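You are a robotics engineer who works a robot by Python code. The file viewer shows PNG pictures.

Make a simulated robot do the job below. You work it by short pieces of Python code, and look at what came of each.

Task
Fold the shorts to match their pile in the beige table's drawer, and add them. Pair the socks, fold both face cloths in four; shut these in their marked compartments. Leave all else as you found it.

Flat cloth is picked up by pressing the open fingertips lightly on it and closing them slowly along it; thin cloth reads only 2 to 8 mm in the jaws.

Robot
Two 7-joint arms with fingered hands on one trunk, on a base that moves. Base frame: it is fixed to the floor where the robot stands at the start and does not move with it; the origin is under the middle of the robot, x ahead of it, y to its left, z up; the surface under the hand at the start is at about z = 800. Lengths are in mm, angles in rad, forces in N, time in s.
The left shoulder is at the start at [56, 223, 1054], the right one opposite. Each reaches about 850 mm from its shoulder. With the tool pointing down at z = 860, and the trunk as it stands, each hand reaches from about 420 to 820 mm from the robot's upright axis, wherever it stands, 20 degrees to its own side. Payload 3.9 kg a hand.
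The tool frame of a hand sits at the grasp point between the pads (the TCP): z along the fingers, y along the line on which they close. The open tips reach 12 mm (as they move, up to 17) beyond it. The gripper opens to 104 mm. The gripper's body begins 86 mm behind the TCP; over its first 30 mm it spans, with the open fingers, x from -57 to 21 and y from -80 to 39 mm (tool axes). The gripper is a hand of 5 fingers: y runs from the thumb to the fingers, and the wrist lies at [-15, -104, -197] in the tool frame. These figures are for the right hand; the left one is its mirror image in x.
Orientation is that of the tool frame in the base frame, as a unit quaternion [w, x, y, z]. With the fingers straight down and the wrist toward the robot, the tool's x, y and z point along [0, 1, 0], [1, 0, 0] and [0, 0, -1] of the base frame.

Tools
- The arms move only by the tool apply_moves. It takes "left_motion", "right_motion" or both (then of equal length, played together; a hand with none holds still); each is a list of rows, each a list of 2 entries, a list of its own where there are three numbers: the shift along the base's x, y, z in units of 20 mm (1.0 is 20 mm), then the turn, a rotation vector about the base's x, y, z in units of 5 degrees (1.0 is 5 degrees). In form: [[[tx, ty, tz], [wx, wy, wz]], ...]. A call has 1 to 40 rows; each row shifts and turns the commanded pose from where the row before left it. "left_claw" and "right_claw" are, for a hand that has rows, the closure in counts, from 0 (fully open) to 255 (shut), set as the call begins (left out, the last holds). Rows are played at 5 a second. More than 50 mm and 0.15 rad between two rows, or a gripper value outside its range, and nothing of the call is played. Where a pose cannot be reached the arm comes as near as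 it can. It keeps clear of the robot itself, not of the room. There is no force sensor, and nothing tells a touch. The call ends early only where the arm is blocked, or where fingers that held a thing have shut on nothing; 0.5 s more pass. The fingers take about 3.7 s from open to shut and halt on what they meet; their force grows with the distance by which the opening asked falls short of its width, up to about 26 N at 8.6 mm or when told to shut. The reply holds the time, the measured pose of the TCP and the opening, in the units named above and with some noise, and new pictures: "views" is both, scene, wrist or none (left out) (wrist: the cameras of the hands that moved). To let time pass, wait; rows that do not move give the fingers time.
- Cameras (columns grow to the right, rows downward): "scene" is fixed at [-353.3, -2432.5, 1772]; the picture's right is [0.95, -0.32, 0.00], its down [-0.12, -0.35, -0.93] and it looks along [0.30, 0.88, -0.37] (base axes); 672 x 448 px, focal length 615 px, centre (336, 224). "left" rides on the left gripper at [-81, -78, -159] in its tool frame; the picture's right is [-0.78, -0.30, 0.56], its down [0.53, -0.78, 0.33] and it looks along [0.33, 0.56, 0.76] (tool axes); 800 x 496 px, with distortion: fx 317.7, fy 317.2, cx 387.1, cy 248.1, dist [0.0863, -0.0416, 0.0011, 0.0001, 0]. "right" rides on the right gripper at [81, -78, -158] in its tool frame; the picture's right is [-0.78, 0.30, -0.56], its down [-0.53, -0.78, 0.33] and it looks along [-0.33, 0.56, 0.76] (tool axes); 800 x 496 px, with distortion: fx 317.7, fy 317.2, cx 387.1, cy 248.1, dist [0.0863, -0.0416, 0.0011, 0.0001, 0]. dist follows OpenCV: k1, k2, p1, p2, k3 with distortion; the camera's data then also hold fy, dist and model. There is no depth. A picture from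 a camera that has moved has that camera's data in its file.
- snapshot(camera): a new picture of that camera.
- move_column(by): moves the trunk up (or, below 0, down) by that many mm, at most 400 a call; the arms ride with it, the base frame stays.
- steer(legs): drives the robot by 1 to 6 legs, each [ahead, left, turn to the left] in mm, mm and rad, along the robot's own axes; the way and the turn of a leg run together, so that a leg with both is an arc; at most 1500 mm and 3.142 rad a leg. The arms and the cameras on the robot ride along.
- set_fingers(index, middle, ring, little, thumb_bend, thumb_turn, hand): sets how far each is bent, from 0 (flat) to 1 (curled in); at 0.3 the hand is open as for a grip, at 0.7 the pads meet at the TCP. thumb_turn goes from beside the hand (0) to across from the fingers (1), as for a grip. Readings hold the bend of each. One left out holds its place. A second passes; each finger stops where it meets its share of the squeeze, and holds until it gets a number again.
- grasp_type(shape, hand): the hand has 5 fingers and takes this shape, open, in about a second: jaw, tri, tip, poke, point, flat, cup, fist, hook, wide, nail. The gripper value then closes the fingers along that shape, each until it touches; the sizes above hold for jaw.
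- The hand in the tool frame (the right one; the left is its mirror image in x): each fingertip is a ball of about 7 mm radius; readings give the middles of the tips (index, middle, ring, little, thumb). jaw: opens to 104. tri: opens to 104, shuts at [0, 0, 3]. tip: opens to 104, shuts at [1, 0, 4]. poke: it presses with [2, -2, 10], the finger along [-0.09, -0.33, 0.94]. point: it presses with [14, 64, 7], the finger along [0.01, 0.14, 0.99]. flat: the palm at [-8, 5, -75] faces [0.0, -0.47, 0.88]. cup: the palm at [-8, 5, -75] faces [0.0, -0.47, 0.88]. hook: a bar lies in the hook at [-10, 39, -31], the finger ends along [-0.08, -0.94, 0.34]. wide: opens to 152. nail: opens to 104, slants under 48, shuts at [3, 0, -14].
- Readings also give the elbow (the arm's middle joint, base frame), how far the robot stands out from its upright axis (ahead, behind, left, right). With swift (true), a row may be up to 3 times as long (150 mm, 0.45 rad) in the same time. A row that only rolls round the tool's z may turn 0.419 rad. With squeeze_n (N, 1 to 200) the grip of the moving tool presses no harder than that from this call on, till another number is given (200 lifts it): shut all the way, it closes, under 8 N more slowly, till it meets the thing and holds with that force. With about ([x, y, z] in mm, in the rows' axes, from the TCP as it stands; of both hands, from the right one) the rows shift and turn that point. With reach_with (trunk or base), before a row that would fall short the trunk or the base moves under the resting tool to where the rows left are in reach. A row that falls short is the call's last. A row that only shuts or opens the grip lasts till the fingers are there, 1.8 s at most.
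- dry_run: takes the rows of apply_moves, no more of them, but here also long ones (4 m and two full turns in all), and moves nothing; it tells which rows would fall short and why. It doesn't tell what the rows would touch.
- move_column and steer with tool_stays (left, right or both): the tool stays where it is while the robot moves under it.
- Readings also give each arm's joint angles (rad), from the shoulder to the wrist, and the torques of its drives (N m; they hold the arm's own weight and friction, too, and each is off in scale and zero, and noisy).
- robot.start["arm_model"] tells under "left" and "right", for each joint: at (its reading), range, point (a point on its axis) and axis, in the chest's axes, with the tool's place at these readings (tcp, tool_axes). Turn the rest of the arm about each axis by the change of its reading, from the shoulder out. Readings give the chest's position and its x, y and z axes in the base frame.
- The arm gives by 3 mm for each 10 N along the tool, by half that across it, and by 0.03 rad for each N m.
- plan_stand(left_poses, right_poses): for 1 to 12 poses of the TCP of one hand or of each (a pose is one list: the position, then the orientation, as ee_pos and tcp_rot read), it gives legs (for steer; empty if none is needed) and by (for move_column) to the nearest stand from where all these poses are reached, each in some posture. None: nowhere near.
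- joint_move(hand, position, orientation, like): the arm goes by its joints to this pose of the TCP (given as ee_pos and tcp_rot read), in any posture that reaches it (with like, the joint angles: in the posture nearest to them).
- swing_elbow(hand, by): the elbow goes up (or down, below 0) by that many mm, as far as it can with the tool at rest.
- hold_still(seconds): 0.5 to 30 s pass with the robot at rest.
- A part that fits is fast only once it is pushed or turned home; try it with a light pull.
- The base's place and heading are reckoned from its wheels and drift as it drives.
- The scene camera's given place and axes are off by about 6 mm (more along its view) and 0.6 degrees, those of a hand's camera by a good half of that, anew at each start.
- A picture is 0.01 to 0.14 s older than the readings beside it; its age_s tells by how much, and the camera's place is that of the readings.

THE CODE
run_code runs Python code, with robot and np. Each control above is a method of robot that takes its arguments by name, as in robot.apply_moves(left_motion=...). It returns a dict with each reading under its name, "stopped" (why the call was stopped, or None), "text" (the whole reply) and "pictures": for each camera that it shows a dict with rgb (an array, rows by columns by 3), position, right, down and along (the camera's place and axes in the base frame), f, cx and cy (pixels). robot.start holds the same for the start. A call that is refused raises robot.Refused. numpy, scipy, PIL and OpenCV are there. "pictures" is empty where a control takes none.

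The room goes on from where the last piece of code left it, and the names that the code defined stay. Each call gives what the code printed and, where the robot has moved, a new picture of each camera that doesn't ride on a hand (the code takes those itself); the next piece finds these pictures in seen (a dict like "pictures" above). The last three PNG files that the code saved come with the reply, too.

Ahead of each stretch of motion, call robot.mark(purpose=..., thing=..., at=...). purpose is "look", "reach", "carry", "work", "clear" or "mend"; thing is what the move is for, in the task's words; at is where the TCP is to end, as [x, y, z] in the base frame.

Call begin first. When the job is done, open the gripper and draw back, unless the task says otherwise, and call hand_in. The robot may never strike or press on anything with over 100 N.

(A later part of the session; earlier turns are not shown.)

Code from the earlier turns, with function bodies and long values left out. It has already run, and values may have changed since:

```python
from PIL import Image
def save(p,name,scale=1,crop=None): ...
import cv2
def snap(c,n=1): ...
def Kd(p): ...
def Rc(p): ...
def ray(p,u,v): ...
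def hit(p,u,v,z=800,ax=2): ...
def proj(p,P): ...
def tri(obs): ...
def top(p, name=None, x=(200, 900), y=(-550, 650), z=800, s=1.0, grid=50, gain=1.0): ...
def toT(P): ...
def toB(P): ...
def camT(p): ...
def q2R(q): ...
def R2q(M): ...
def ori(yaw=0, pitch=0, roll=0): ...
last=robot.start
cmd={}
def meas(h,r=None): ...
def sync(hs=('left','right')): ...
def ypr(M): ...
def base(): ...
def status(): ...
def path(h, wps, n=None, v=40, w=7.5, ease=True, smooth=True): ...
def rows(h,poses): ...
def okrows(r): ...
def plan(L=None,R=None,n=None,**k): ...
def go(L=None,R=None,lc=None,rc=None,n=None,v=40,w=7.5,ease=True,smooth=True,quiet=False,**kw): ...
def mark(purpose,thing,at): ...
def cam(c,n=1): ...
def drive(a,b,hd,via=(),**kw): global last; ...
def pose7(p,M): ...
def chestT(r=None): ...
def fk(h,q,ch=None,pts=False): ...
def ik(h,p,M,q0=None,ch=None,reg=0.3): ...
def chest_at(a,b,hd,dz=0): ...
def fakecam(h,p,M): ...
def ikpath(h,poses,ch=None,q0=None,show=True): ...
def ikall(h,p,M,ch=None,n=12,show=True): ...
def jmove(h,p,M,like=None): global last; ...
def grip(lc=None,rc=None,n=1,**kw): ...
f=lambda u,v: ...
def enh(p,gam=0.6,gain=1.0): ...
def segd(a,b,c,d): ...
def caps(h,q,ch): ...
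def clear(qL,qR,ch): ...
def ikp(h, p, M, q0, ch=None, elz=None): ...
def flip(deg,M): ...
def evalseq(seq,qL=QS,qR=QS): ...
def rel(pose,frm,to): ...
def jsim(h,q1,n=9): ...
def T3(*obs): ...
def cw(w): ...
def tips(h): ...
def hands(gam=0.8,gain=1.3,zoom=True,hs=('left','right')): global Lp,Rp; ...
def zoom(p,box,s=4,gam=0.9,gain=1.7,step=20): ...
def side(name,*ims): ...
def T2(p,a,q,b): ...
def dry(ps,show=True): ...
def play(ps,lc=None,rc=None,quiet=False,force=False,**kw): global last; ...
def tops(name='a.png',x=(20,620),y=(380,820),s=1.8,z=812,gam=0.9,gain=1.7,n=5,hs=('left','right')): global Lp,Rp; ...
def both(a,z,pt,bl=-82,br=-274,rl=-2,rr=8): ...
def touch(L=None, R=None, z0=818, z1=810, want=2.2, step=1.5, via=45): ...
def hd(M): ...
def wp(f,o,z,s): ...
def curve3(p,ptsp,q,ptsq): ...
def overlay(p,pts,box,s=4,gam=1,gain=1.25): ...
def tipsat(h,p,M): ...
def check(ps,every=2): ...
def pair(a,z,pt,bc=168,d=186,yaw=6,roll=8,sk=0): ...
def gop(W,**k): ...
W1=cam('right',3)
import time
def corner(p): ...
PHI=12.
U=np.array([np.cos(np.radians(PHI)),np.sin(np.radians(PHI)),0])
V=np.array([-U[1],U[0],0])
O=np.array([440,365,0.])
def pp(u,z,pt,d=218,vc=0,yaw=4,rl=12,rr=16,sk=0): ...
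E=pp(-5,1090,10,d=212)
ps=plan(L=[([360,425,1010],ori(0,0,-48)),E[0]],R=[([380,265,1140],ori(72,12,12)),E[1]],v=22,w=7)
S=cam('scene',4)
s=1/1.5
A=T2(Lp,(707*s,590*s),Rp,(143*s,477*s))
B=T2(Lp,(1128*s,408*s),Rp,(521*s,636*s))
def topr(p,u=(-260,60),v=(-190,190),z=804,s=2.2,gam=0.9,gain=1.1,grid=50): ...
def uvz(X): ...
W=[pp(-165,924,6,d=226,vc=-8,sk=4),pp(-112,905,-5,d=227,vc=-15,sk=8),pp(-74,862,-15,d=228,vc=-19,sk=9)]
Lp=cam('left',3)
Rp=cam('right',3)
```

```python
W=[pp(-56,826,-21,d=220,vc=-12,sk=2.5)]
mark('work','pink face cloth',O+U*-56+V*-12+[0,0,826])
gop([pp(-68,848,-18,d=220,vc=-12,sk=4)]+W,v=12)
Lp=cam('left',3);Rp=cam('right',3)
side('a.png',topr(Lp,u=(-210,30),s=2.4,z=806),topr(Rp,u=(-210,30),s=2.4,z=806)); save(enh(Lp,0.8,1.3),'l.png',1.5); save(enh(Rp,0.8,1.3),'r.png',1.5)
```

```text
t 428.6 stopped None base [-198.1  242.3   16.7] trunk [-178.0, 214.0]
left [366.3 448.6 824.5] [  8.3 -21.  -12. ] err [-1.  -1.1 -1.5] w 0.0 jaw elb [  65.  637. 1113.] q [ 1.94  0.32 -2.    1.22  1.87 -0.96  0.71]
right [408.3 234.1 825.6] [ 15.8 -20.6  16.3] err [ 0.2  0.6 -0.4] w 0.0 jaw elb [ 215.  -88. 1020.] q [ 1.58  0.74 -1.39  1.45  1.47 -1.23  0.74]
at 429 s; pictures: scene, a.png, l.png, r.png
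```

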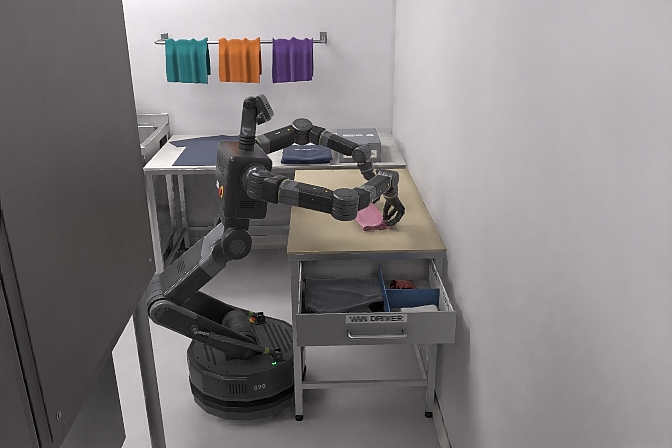

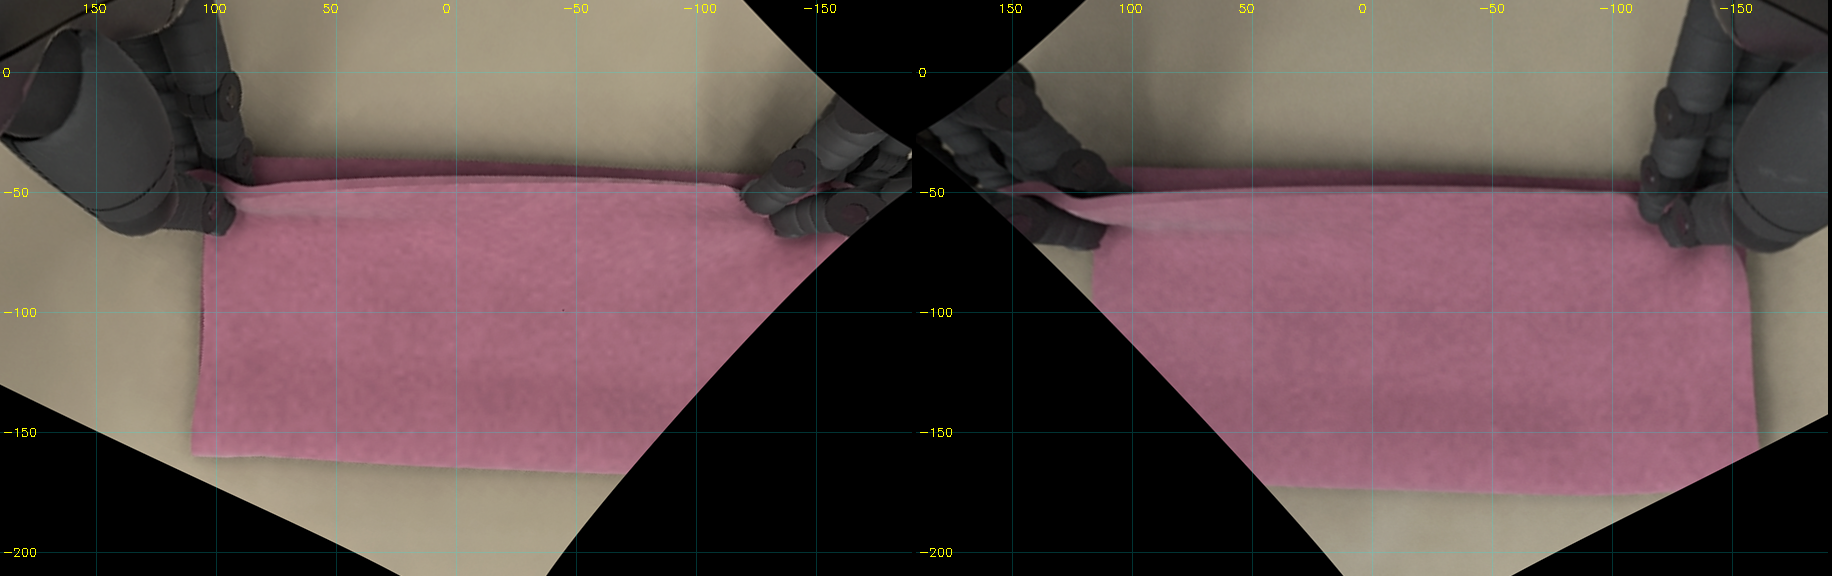

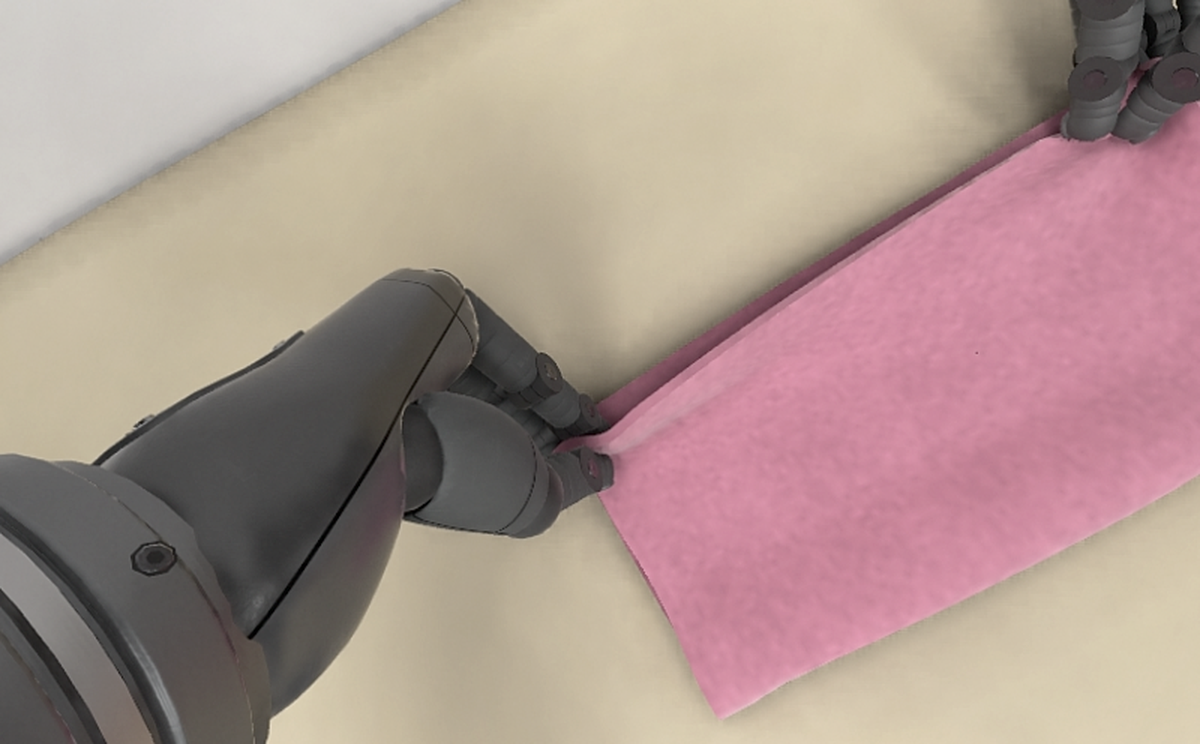

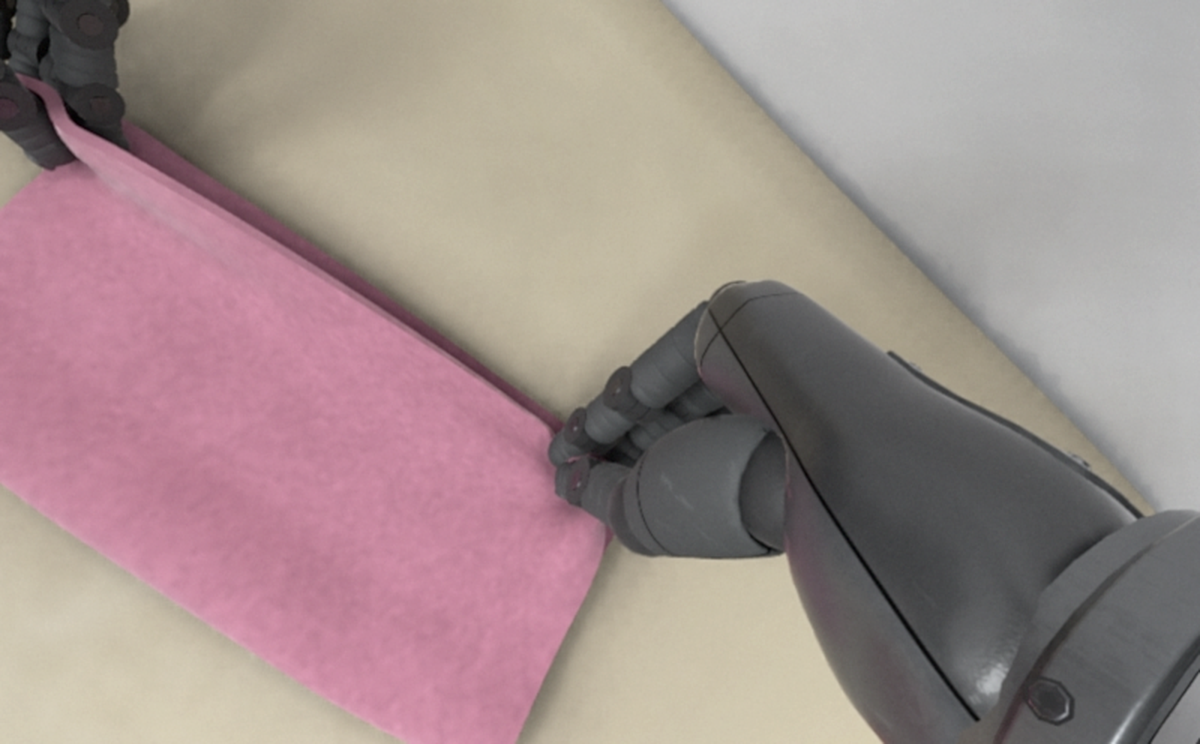

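```python
mark('clear','pink face cloth',O+U*-60+V*-12+[0,0,900])
gop([pp(-52,832,-17,d=221,vc=-12,sk=2.5)],lc=cw(42),rc=cw(42),n=6,quiet=True)
a1=pp(-46,856,-10,d=224,vc=-12,sk=2.5)
go(L=[a1[0],(O+U*-75+V*150+[0,0,915],ori(PHI-8,5,-10))],R=[a1[1],(O+U*-80+V*-135+[0,0,915],ori(PHI+20,0,8))],v=25)
Lp=cam('left',3);Rp=cam('right',3)
side('a.png',topr(Lp,u=(-210,30),s=2.4,z=808),topr(Rp,u=(-210,30),s=2.4,z=808)); save(enh(Lp,0.8,1.3),'l.png',1.5); save(enh(Rp,0.8,1.3),'r.png',1.5)
```

```text
t 432.7 stopped None base [-198.1  242.3   16.7] trunk [-178.0, 214.0]
left [334.4 497.4 914.3] [  4.    4.9 -10.4] err [-1.1  1.3 -0.7] w 43.4 jaw elb [ -27.  706. 1188.] q [ 2.28  0.62 -2.17  1.79  1.34 -0.67  1.21]
right [390.7 216.4 914.6] [32.   0.3  8. ] err [ 0.9  0.1 -0.4] w 42.1 jaw elb [ 188. -142. 1051.] q [ 1.7   0.93 -1.35  1.82  1.31 -1.16  0.7 ]
at 433 s; pictures: scene, a.png, l.png, r.png
```

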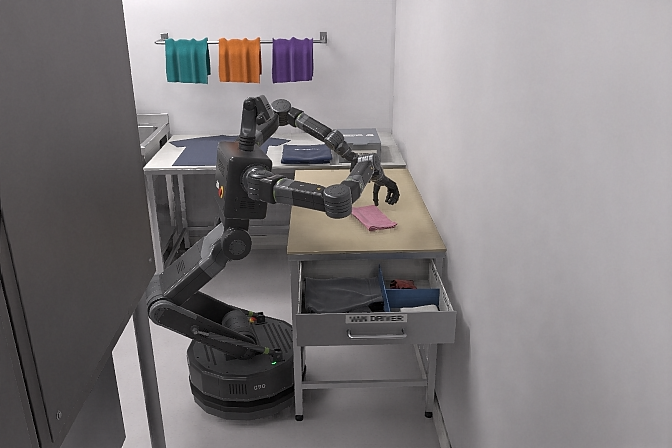

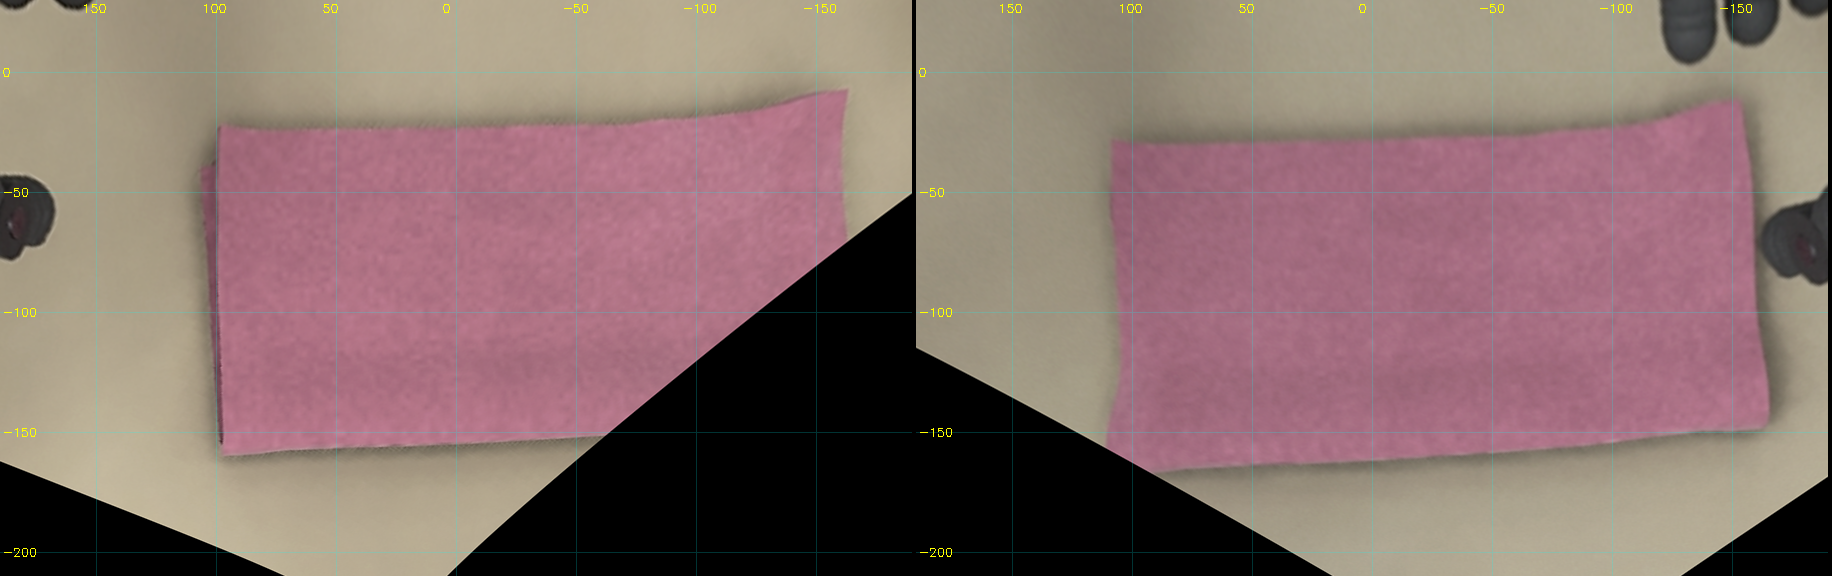

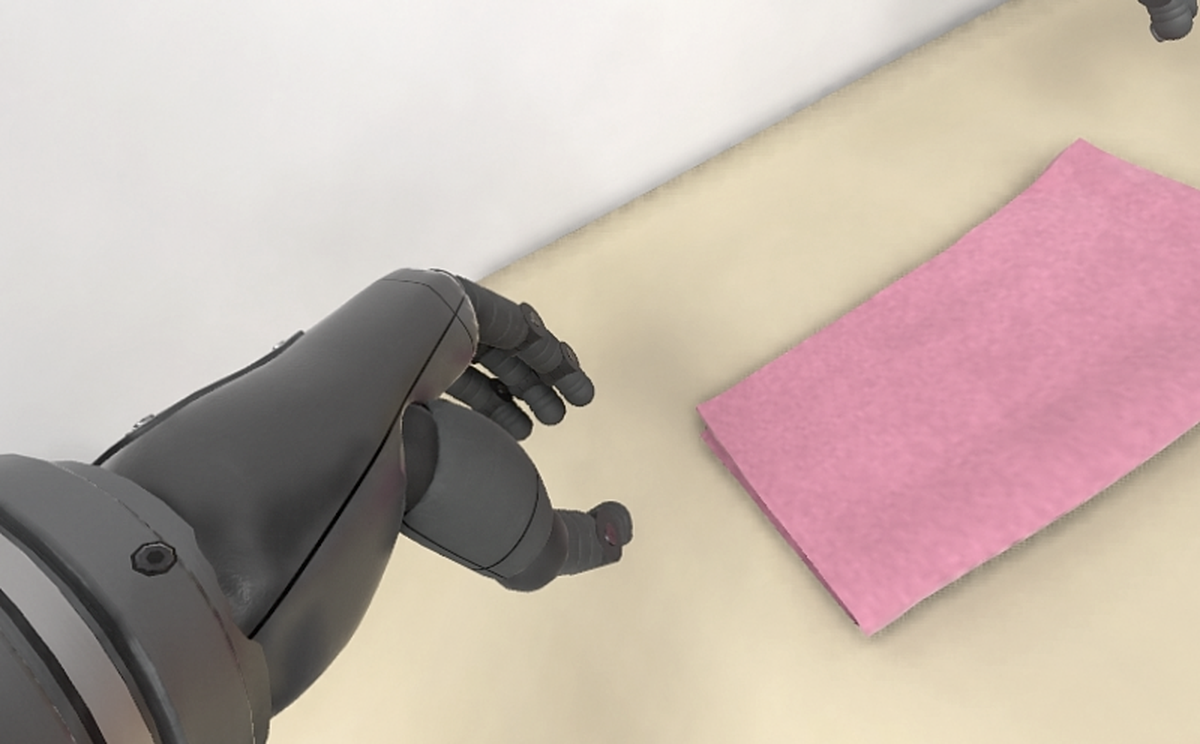

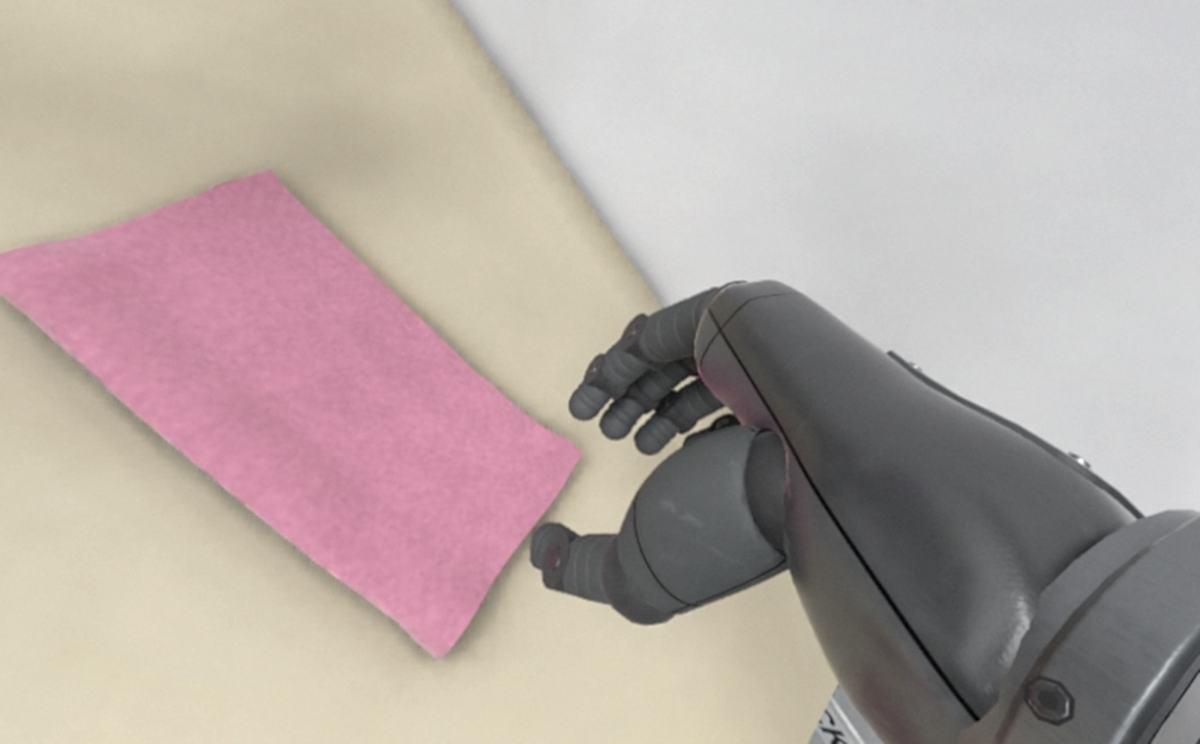

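```python
s=1/1.5
for nm,a,b in (('far left',(697,409),(272,170)),('far right',(1080,139),(582,455))):
    X,r=T2(Lp,(a[0]*s,a[1]*s),Rp,(b[0]*s,b[1]*s)); print(nm,X,uvz(X),r)
print('near left',uvz(hit(Lp,868*s,636*s,812)),'near right',uvz(hit(Rp,440*s,660*s,812)))
PSL,PSR=Lp,Rp
print([ (j['range']) for j in robot.start['arm_model']['right']['joints']] if 'joints' in robot.start['arm_model']['right'] else robot.start['arm_model']['right'].keys())
seq=[([400,-200,860],ori(55,0,0)),([405,-265,760],ori(82,0,-4)),([405,-265,668],ori(82,0,-4)),([407,-256,668],ori(80,0,-4)),([400,-200,880],ori(85,0,0)),([362,318,812],ori(104,0,0)),([362,318,945],ori(104,0,0)),([420,-140,925],ori(25,0,0)),([420,-280,790],ori(0,-10,3)),([497,-282,720],ori(0,-3,3))]
for st in [(-198,242,16.7),(-272,85,35),(-275,70,28),(-278,40,25)]:
    ch=chest_at(*st); q=np.array(last['right_joint angles']); print(st)
    for p,M in seq:
        q,e=ik('right',np.array(p,float),M,q,ch,reg=2); print('  ',p,round(e,1),q.round(2),fk('right',q,ch,True)[2][3].round())
```

```text
far left [387.9 455.5 819.1] [-32.1  99.4 819.1] 1.3
far right [456.8 211.9 816. ] [ -15.4 -153.2  816. ] 1.6
near left [-160.    97.4  812. ] near right [-148.  -164.2  812. ]
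dict_keys(['at', 'range', 'point', 'axis', 'slides', 'tcp', 'tool_axes'])
(-198, 242, 16.7)
   [400, -200, 860] 0.1 [ 1.52  1.49 -1.32  1.15  2.1  -1.27 -1.1 ] [  52. -257. 1049.]
   [405, -265, 760] 3.2 [ 1.43  1.05 -1.3   0.15  2.14 -1.67 -2.1 ] [ 159. -172. 1004.]
   [405, -265, 668] 16.7 [ 1.2   0.99 -1.22  0.13  2.23 -1.51 -2.2 ] [ 154. -163.  960.]
   [407, -256, 668] 12.0 [ 1.2   0.98 -1.21  0.13  2.23 -1.5  -2.16] [ 155. -161.  959.]
   [400, -200, 880] 0.0 [ 1.58  1.24 -1.19  0.74  2.01 -1.76 -1.61] [ 118. -216. 1043.]
   [362, 318, 812] 0.0 [ 1.49  0.55 -1.29  1.33  1.81 -1.21 -0.86] [229. -28. 988.]
   [362, 318, 945] 0.0 [ 1.71  0.53 -1.23  1.3   1.9  -1.4  -0.75] [ 238.  -18. 1053.]
   [420, -140, 925] 0.0 [ 1.65  1.52 -1.27  1.52  1.66 -1.15 -0.17] [  42. -261. 1057.]
   [420, -280, 790] 0.0 [ 1.44  1.47 -1.42  1.09  1.73 -0.97 -0.14] [  55. -255. 1042.]
   [497, -282, 720] 0.1 [ 1.28  1.15 -1.32  0.59  1.91 -0.79 -0.44] [ 129. -200.  993.]
(-272, 85, 35)
   [400, -200, 860] 0.1 [ 1.79  1.73 -1.61  1.41  2.   -1.1  -0.79] [  56. -357. 1052.]
   [405, -265, 760] 0.1 [ 1.55  1.55 -1.79  0.9   2.51 -1.24 -1.77] [ 105. -325. 1045.]
   [405, -265, 668] 0.0 [ 1.17  1.38 -1.75  0.69  2.83 -1.16 -2.02] [ 135. -292. 1007.]
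   [407, -256, 668] 0.0 [ 1.19  1.4  -1.75  0.75  2.82 -1.1  -1.96] [ 132. -296. 1012.]
   [400, -200, 880] 0.0 [ 1.61  1.56 -1.36  1.09  2.16 -1.5  -1.35] [ 104. -325. 1056.]
   [362, 318, 812] 0.0 [ 1.62  0.52 -1.48  0.92  1.98 -1.12 -0.94] [ 222.  -23. 1022.]
   [362, 318, 945] 0.0 [ 1.84  0.5  -1.45  0.88  2.01 -1.32 -0.85] [ 221.  -16. 1087.]
   [420, -140, 925] 0.1 [ 1.84  1.66 -1.45  1.65  1.48 -1.15  0.16] [  76. -346. 1056.]
   [420, -280, 790] 0.0 [ 1.69  1.73 -1.7   1.37  1.54 -0.93  0.28] [  57. -357. 1053.]
   [497, -282, 720] 0.1 [ 1.47  1.47 -1.78  0.99  1.83 -0.57  0.08] [ 123. -308. 1037.]
(-275, 70, 28)
   [400, -200, 860] 0.1 [ 1.57  1.51 -1.38  1.37  1.97 -1.08 -0.72] [  60. -375. 1052.]
   [405, -265, 760] 0.1 [ 1.31  1.35 -1.36  0.87  2.3  -1.27 -1.64] [  96. -345. 1021.]
   [405, -265, 668] 0.0 [ 1.11  1.2  -1.34  0.65  2.43 -1.2  -1.85] [ 115. -315.  977.]
   [407, -256, 668] 0.0 [ 1.11  1.21 -1.34  0.71  2.43 -1.14 -1.79] [ 112. -319.  980.]
   [400, -200, 880] 0.0 [ 1.56  1.33 -1.24  1.03  2.08 -1.51 -1.29] [ 106. -337. 1044.]
   [362, 318, 812] 0.1 [ 1.62  0.17 -1.37  0.51  1.93 -1.23 -1.11] [ 180.   14. 1019.]
   [362, 318, 945] 0.0 [ 1.83  0.13 -1.35  0.42  1.96 -1.42 -1.04] [ 174.   27. 1091.]
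   [420, -140, 925] 0.1 [ 1.76  1.43 -1.39  1.59  1.45 -1.15  0.22] [  83. -359. 1060.]
   [420, -280, 790] 0.0 [ 1.56  1.51 -1.56  1.33  1.49 -0.95  0.36] [  60. -375. 1048.]
   [497, -282, 720] 0.0 [ 1.38  1.27 -1.55  0.93  1.63 -0.66  0.17] [ 115. -325. 1014.]
(-278, 40, 25)
   [400, -200, 860] 0.1 [ 1.5   1.38 -1.28  1.37  1.88 -1.08 -0.63] [  68. -398. 1041.]
   [405, -265, 760] 0.1 [ 1.27  1.24 -1.21  0.91  2.16 -1.26 -1.53] [  92. -372. 1005.]
   [405, -265, 668] 0.0 [ 1.11  1.1  -1.2   0.7   2.24 -1.18 -1.73] [ 106. -343.  964.]
   [407, -256, 668] 0.0 [ 1.1   1.12 -1.2   0.76  2.23 -1.13 -1.67] [ 104. -346.  965.]
   [400, -200, 880] 0.0 [ 1.54  1.2  -1.17  1.03  2.01 -1.5  -1.22] [ 110. -357. 1035.]
   [362, 318, 812] 13.0 [ 1.65 -0.1  -1.29  0.13  1.88 -1.24 -1.27] [ 135.   41. 1030.]
   [362, 318, 945] 15.8 [ 1.85 -0.1  -1.27  0.13  1.88 -1.4  -1.16] [ 133.   40. 1098.]
   [420, -140, 925] 103.1 [ 1.91  0.57 -1.46  0.06  1.72 -1.55 -0.56] [ 186. -171. 1105.]
   [420, -280, 790] 76.4 [ 1.62  0.79 -1.45  0.06  1.75 -1.34 -0.35] [ 176. -238. 1028.]
   [497, -282, 720] 36.5 [ 1.45  0.75 -1.37  0.06  1.83 -0.94 -0.39] [ 172. -229.  986.]
at 433 s; pictures: none, as the robot has not moved
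```

```python
ps=plan(R=[([395,20,915],ori(52,2,2)),([408,-258,860],ori(80,3,-5))],v=42); check(ps)
mark('mend','white face cloth',[408,-258,770])
play(ps,quiet=True)
last=robot.grasp_type(shape='tip',hand='right')
last=robot.move_column(by=-90,tool_stays='left'); sync(); status()
print(last['right_fingertips'])
Rp=cam('right',3); W2=Rp; save(enh(Rp,0.9,1.2),'r.png',1.5)
top(enh(Rp,0.9,1.2),'a.png',x=(330,580),y=(-420,-150),z=661,s=3,grid=20)
S=cam('scene',3); save(S,'s.png',3,(130,80,480,430))
```

```text
min clearance (196, 'cam', 'cam')
t 439.4 stopped None base [-198.1  242.3   16.7] trunk [-88.0, 304.0]
left [334.1 497.3 915.7] [  4.    4.9 -10.3] err [0. 0. 0.] w 43.4 jaw elb [ -30.  724. 1118.] q [ 2.64  0.69 -2.04  1.86  1.59 -0.89  1.07]
right [ 409.  -258.   769.8] [80.   3.2 -5. ] err [0. 0. 0.] w 91.8 tip elb [ 130. -222.  896.] q [ 1.19  1.27 -0.22  0.74  1.67 -1.9  -1.68]
[[0.6, 57.6, 2.4], [-9.3, -4.3, -47.9], [-25.1, -7.1, -54.4], [-35.2, -8.5, -61.6], [-0.2, -60.4, 0.8]]
at 441 s; pictures: scene, r.png, a.png, s.png
```

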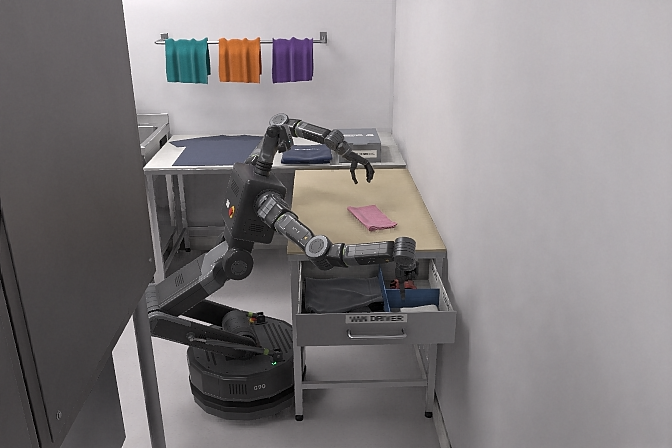

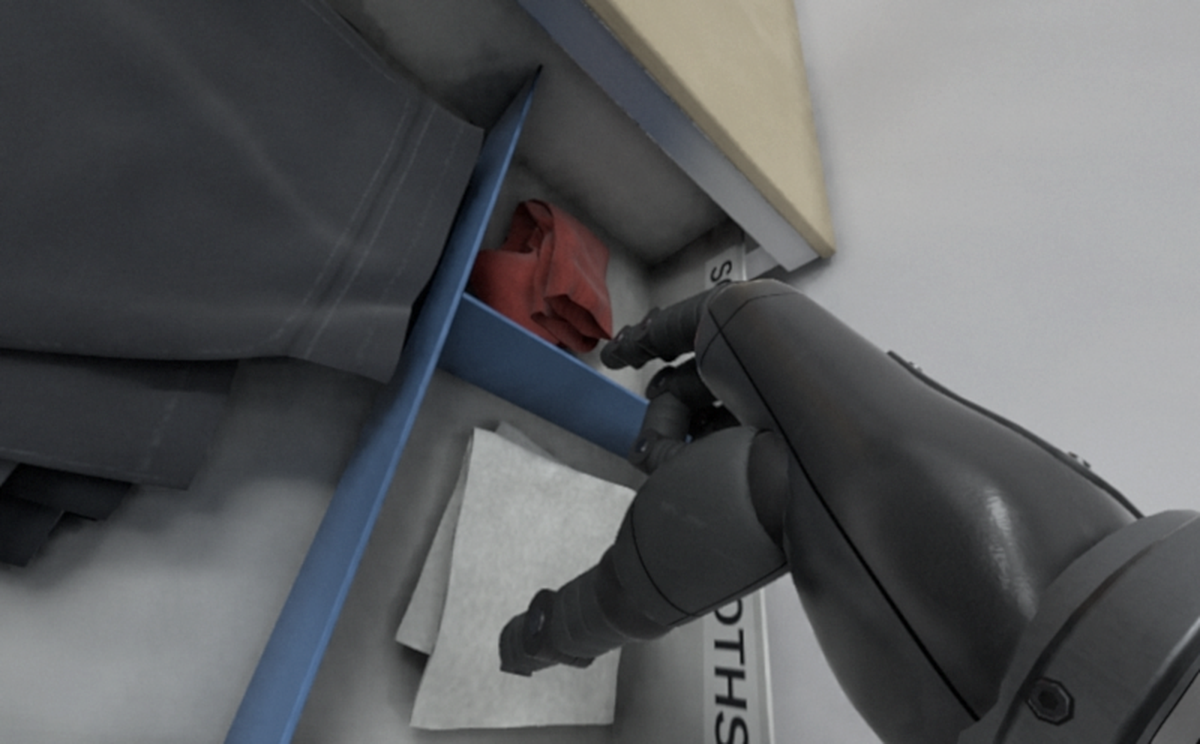

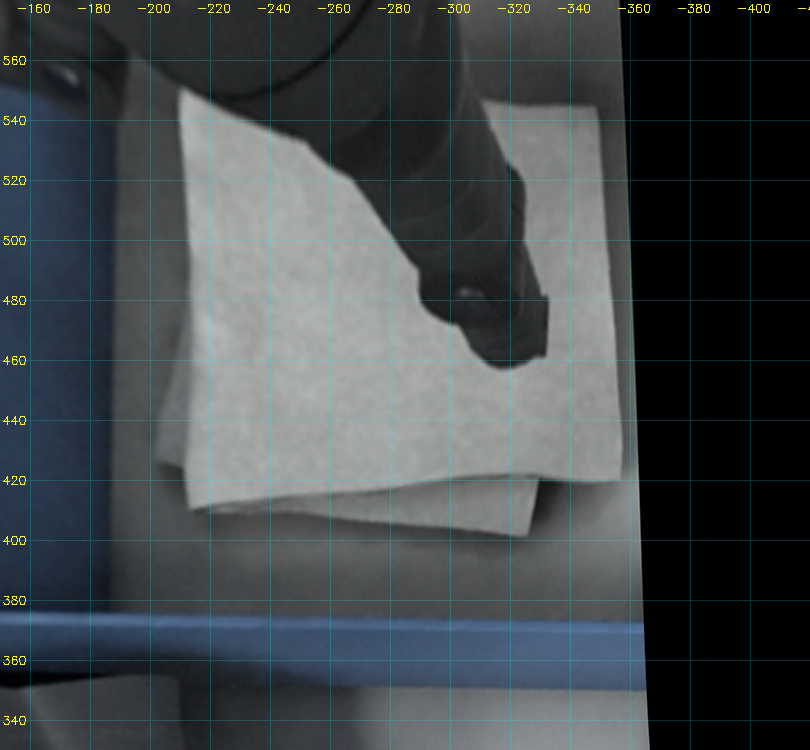

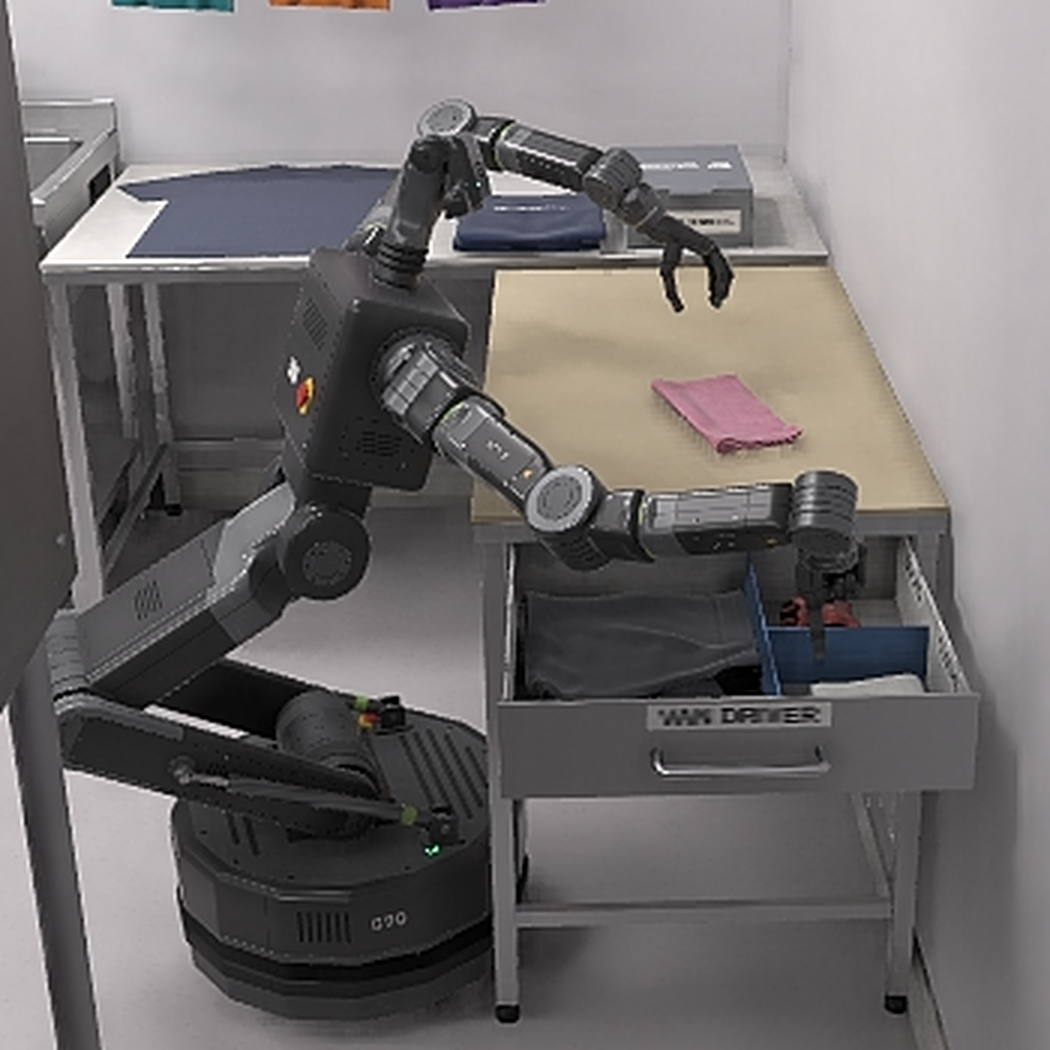

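```python
def px(p,a,b,z): return proj(p,np.array([[a,b,z]],float))[0]
s=1/1.5
for nm,w1,w2 in (('top near',(404,-211),(474,428)),('low near',(424.5,-194),(503,420)),('low far',(397,-321),(396,640)),('top far',(414,-353),(411,725))):
    print(nm,T2(W1,px(W1,*w1,663),W2,(w2[0]*s,w2[1]*s)))
print(proj(W2,tips('right')[[0,4]]).round(1)); print(tips('right').round(1))
Image.fromarray(np.asarray(zoom(W2,(240,210,460,496),3.6,0.9,1.2,20))).save('r.png')
top(enh(W2,0.7,1.5),'a.png',x=(20,380),y=(-400,30),z=715,s=2,grid=50)
```

```text
top near (array([ 407. , -212.8,  662.3]), np.float64(4.2))
low near (array([ 429.2, -195.8,  653.2]), np.float64(3.8))
low far (array([ 399.8, -324.2,  660.4]), np.float64(3.3))
top far (array([ 416.2, -354.2,  665. ]), np.float64(3.6))
[[404.5 235.1]
 [344.4 416.2]]
[[ 418.4 -201.1  770.5]
 [ 412.8 -265.8  818. ]
 [ 427.2 -271.5  825.7]
 [ 436.2 -274.9  833.7]
 [ 399.1 -317.5  765.7]]
at 441 s; pictures: r.png, a.png
```

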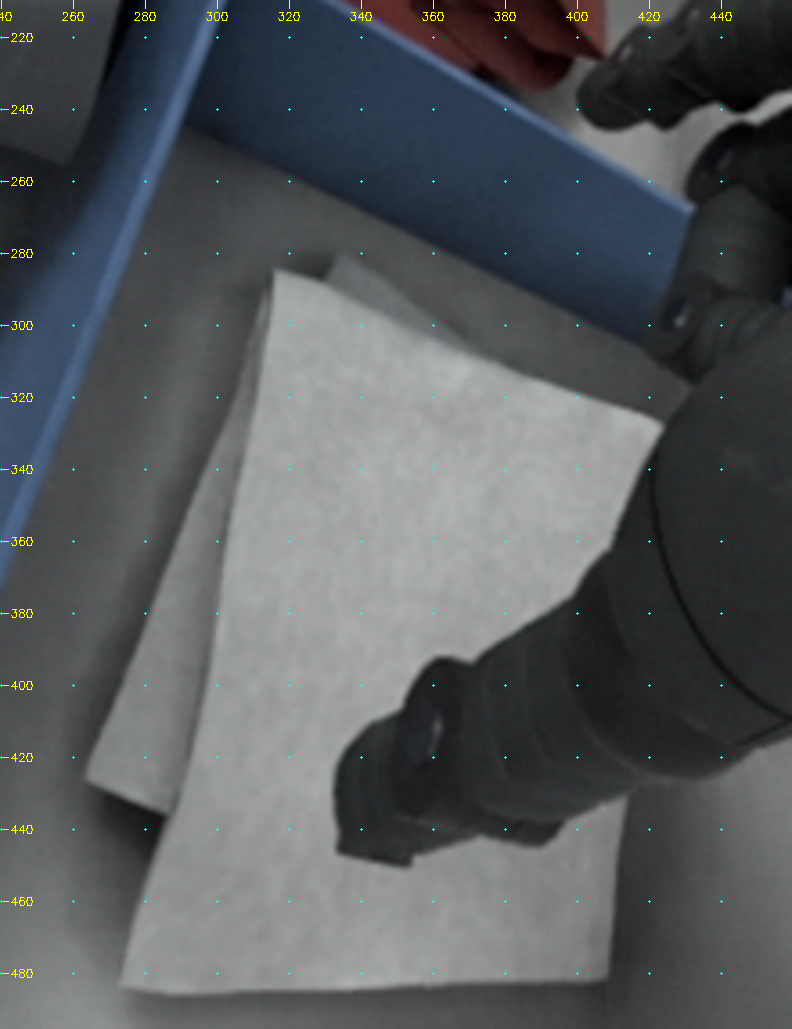

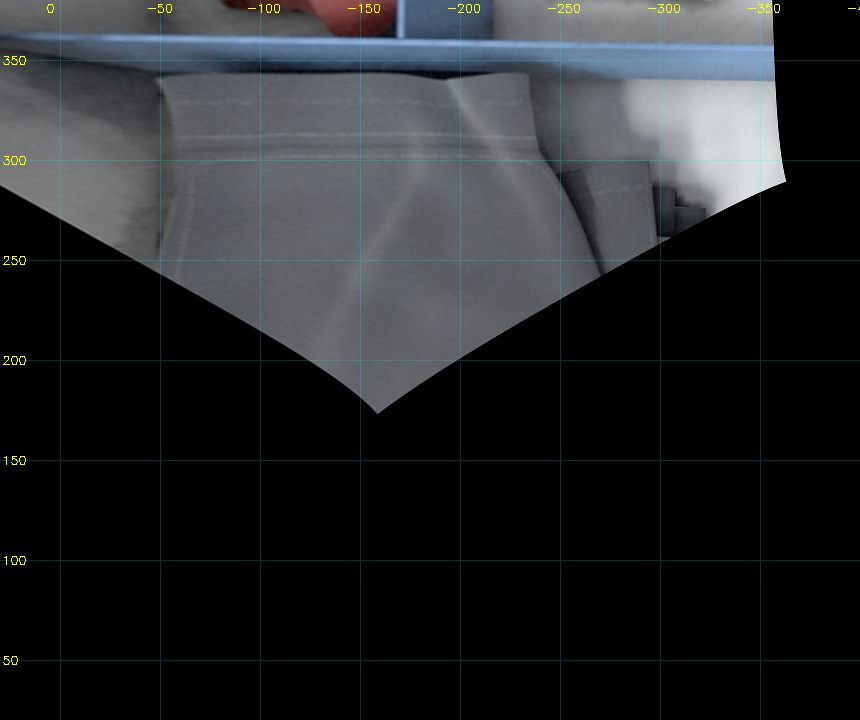

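```python
M=ori(86,2.5,-5)
mark('mend','white face cloth',[410,-266,682])
go(R=[([410,-266,730],M),([410,-266,681],M)],rc=cw(79),v=20)
Rp=cam('right',3); W3=Rp; t=tips('right'); print(t.round(1),last['right_fingertips'])
Image.fromarray(np.asarray(zoom(Rp,(260,200,480,480),3.6,0.9,1.3,20))).save('r.png')
im=top(enh(Rp,0.9,1.3),None,x=(370,480),y=(-370,-170),z=661,s=6,grid=10)
for x in t[[0,4]]: cv2.circle(im,(int((-170-x[1])*6),int((480-x[0])*6)),42,(255,0,0),1)
Image.fromarray(im).save('a.png'); print(proj(Rp,t[[0,4]]).round(1))
```

```text
t 443.0 stopped None base [-198.1  242.3   16.7] trunk [-88.0, 304.0]
left [334.7 497.3 915. ] [  4.    4.9 -10.3] err [ 0.6  0.1 -0.7] w 43.4 jaw elb [ -30.  724. 1118.] q [ 2.64  0.69 -2.04  1.86  1.59 -0.88  1.07]
right [ 410.3 -266.1  680.4] [86.   2.4 -4.8] err [ 0.3 -0.1 -0.6] w 80.6 tip elb [ 152. -202.  875.] q [ 1.21  1.16 -0.29  0.49  1.56 -1.86 -1.99]
[[ 414.3 -220.1  678.4]
 [ 415.1 -272.7  728.7]
 [ 430.  -276.9  737.8]
 [ 440.7 -279.1  744.4]
 [ 407.6 -311.7  675.4]] [[-0.6, 46.0, 4.0], [-9.3, -4.3, -47.9], [-25.1, -7.1, -55.8], [-36.5, -8.3, -61.5], [0.0, -45.9, 3.1]]
[[400.5 249.5]
 [353.2 385. ]]
at 443 s; pictures: scene, r.png, a.png
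```

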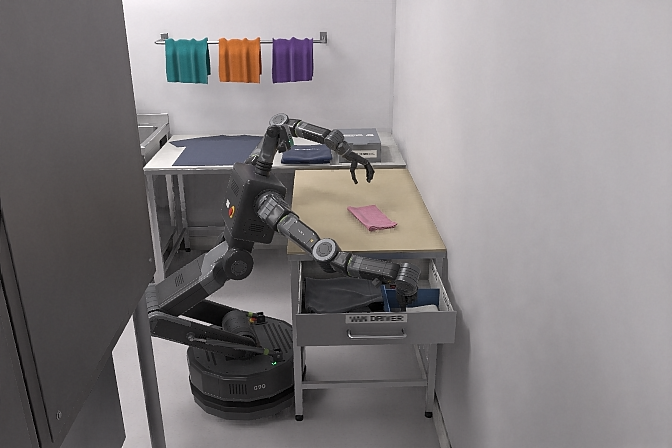

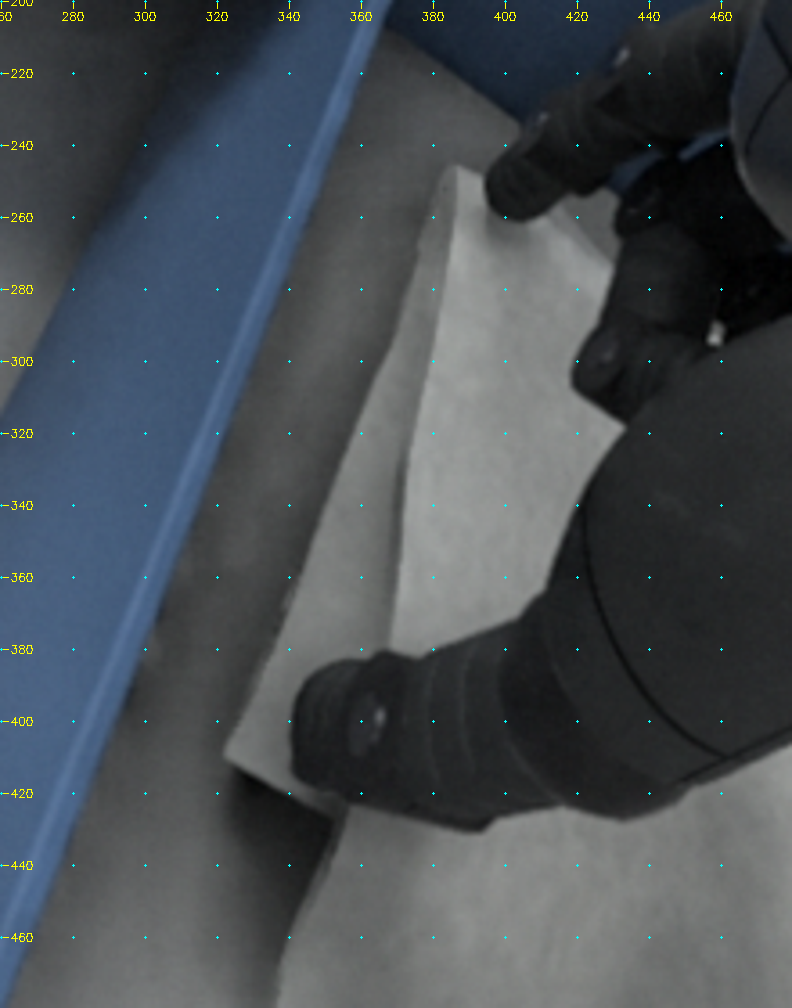

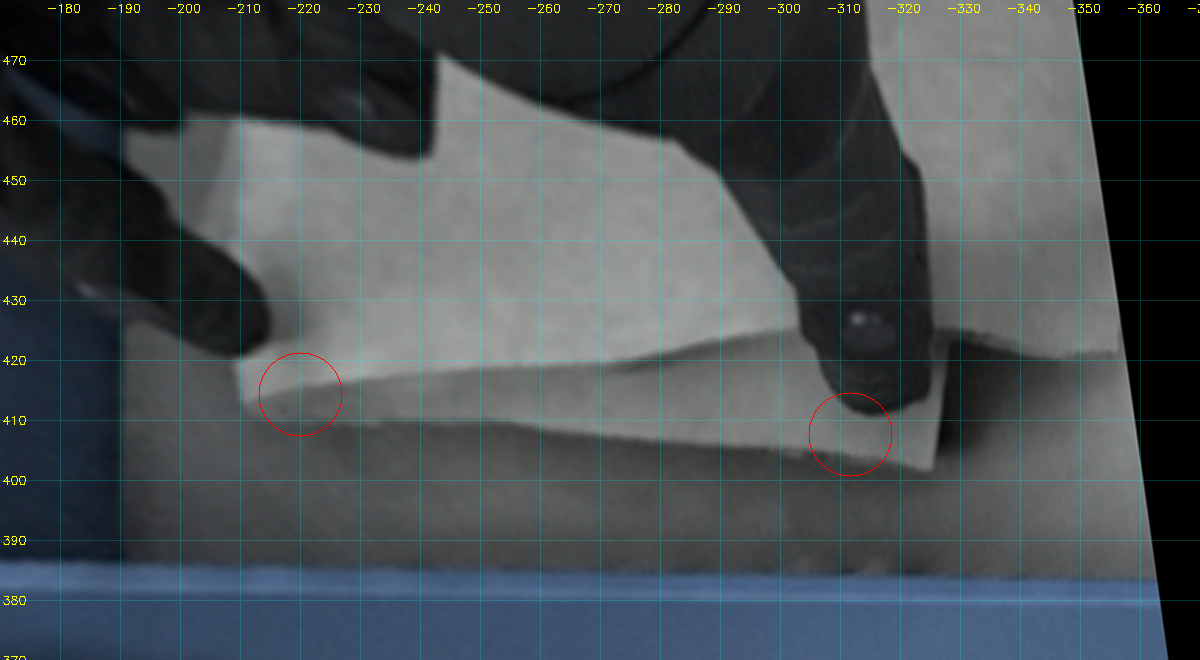

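```python
mark('mend','white face cloth',[412,-257,666])
for z in (671,668.5,666.5,665):
    go(R=[([409.5,-266,z],M)],n=2 if z==671 else 1,quiet=True)
    e=(meas('right')[0]-cmd['right'][0]); print(z,e.round(1),tips('right')[[0,4]].round(1).tolist())
    if e[2]>1.3: break
R1=cam('right',2); z0=z
go(R=[([411,-261.5,z0-0.5],ori(84.5,2.5,-5))],rc=cw(89),n=2,quiet=True)
print((meas('right')[0]-cmd['right'][0]).round(1),tips('right')[[0,4]].round(1).tolist())
Rp=cam('right',3)
side('a.png',top(enh(R1,0.9,1.3),None,x=(370,480),y=(-370,-170),z=661,s=4.5,grid=10),top(enh(Rp,0.9,1.3),None,x=(370,480),y=(-370,-170),z=661,s=4.5,grid=10))
side('r.png',np.asarray(zoom(R1,(280,200,480,496),3.4,0.9,1.3,20)),np.asarray(zoom(Rp,(280,200,480,496),3.4,0.9,1.3,20)))
```

```text
671 [ 0.2 -0.1 -0.2] [[413.7, -220.1, 668.8], [406.9, -314.2, 665.6]]
668.5 [ 0.2  0.2 -0.4] [[413.7, -219.9, 666.1], [406.9, -314.0, 662.9]]
666.5 [ 1.   0.2 -0. ] [[414.4, -219.9, 664.5], [407.7, -314.0, 661.3]]
665 [ 0.6  0.1 -0. ] [[414.0, -219.9, 663.0], [407.3, -314.0, 659.8]]
[ 0.4 -0.  -0.2] [[415.9, -216.2, 660.5], [408.1, -310.1, 658.1]]
at 447 s; pictures: scene, a.png, r.png
```

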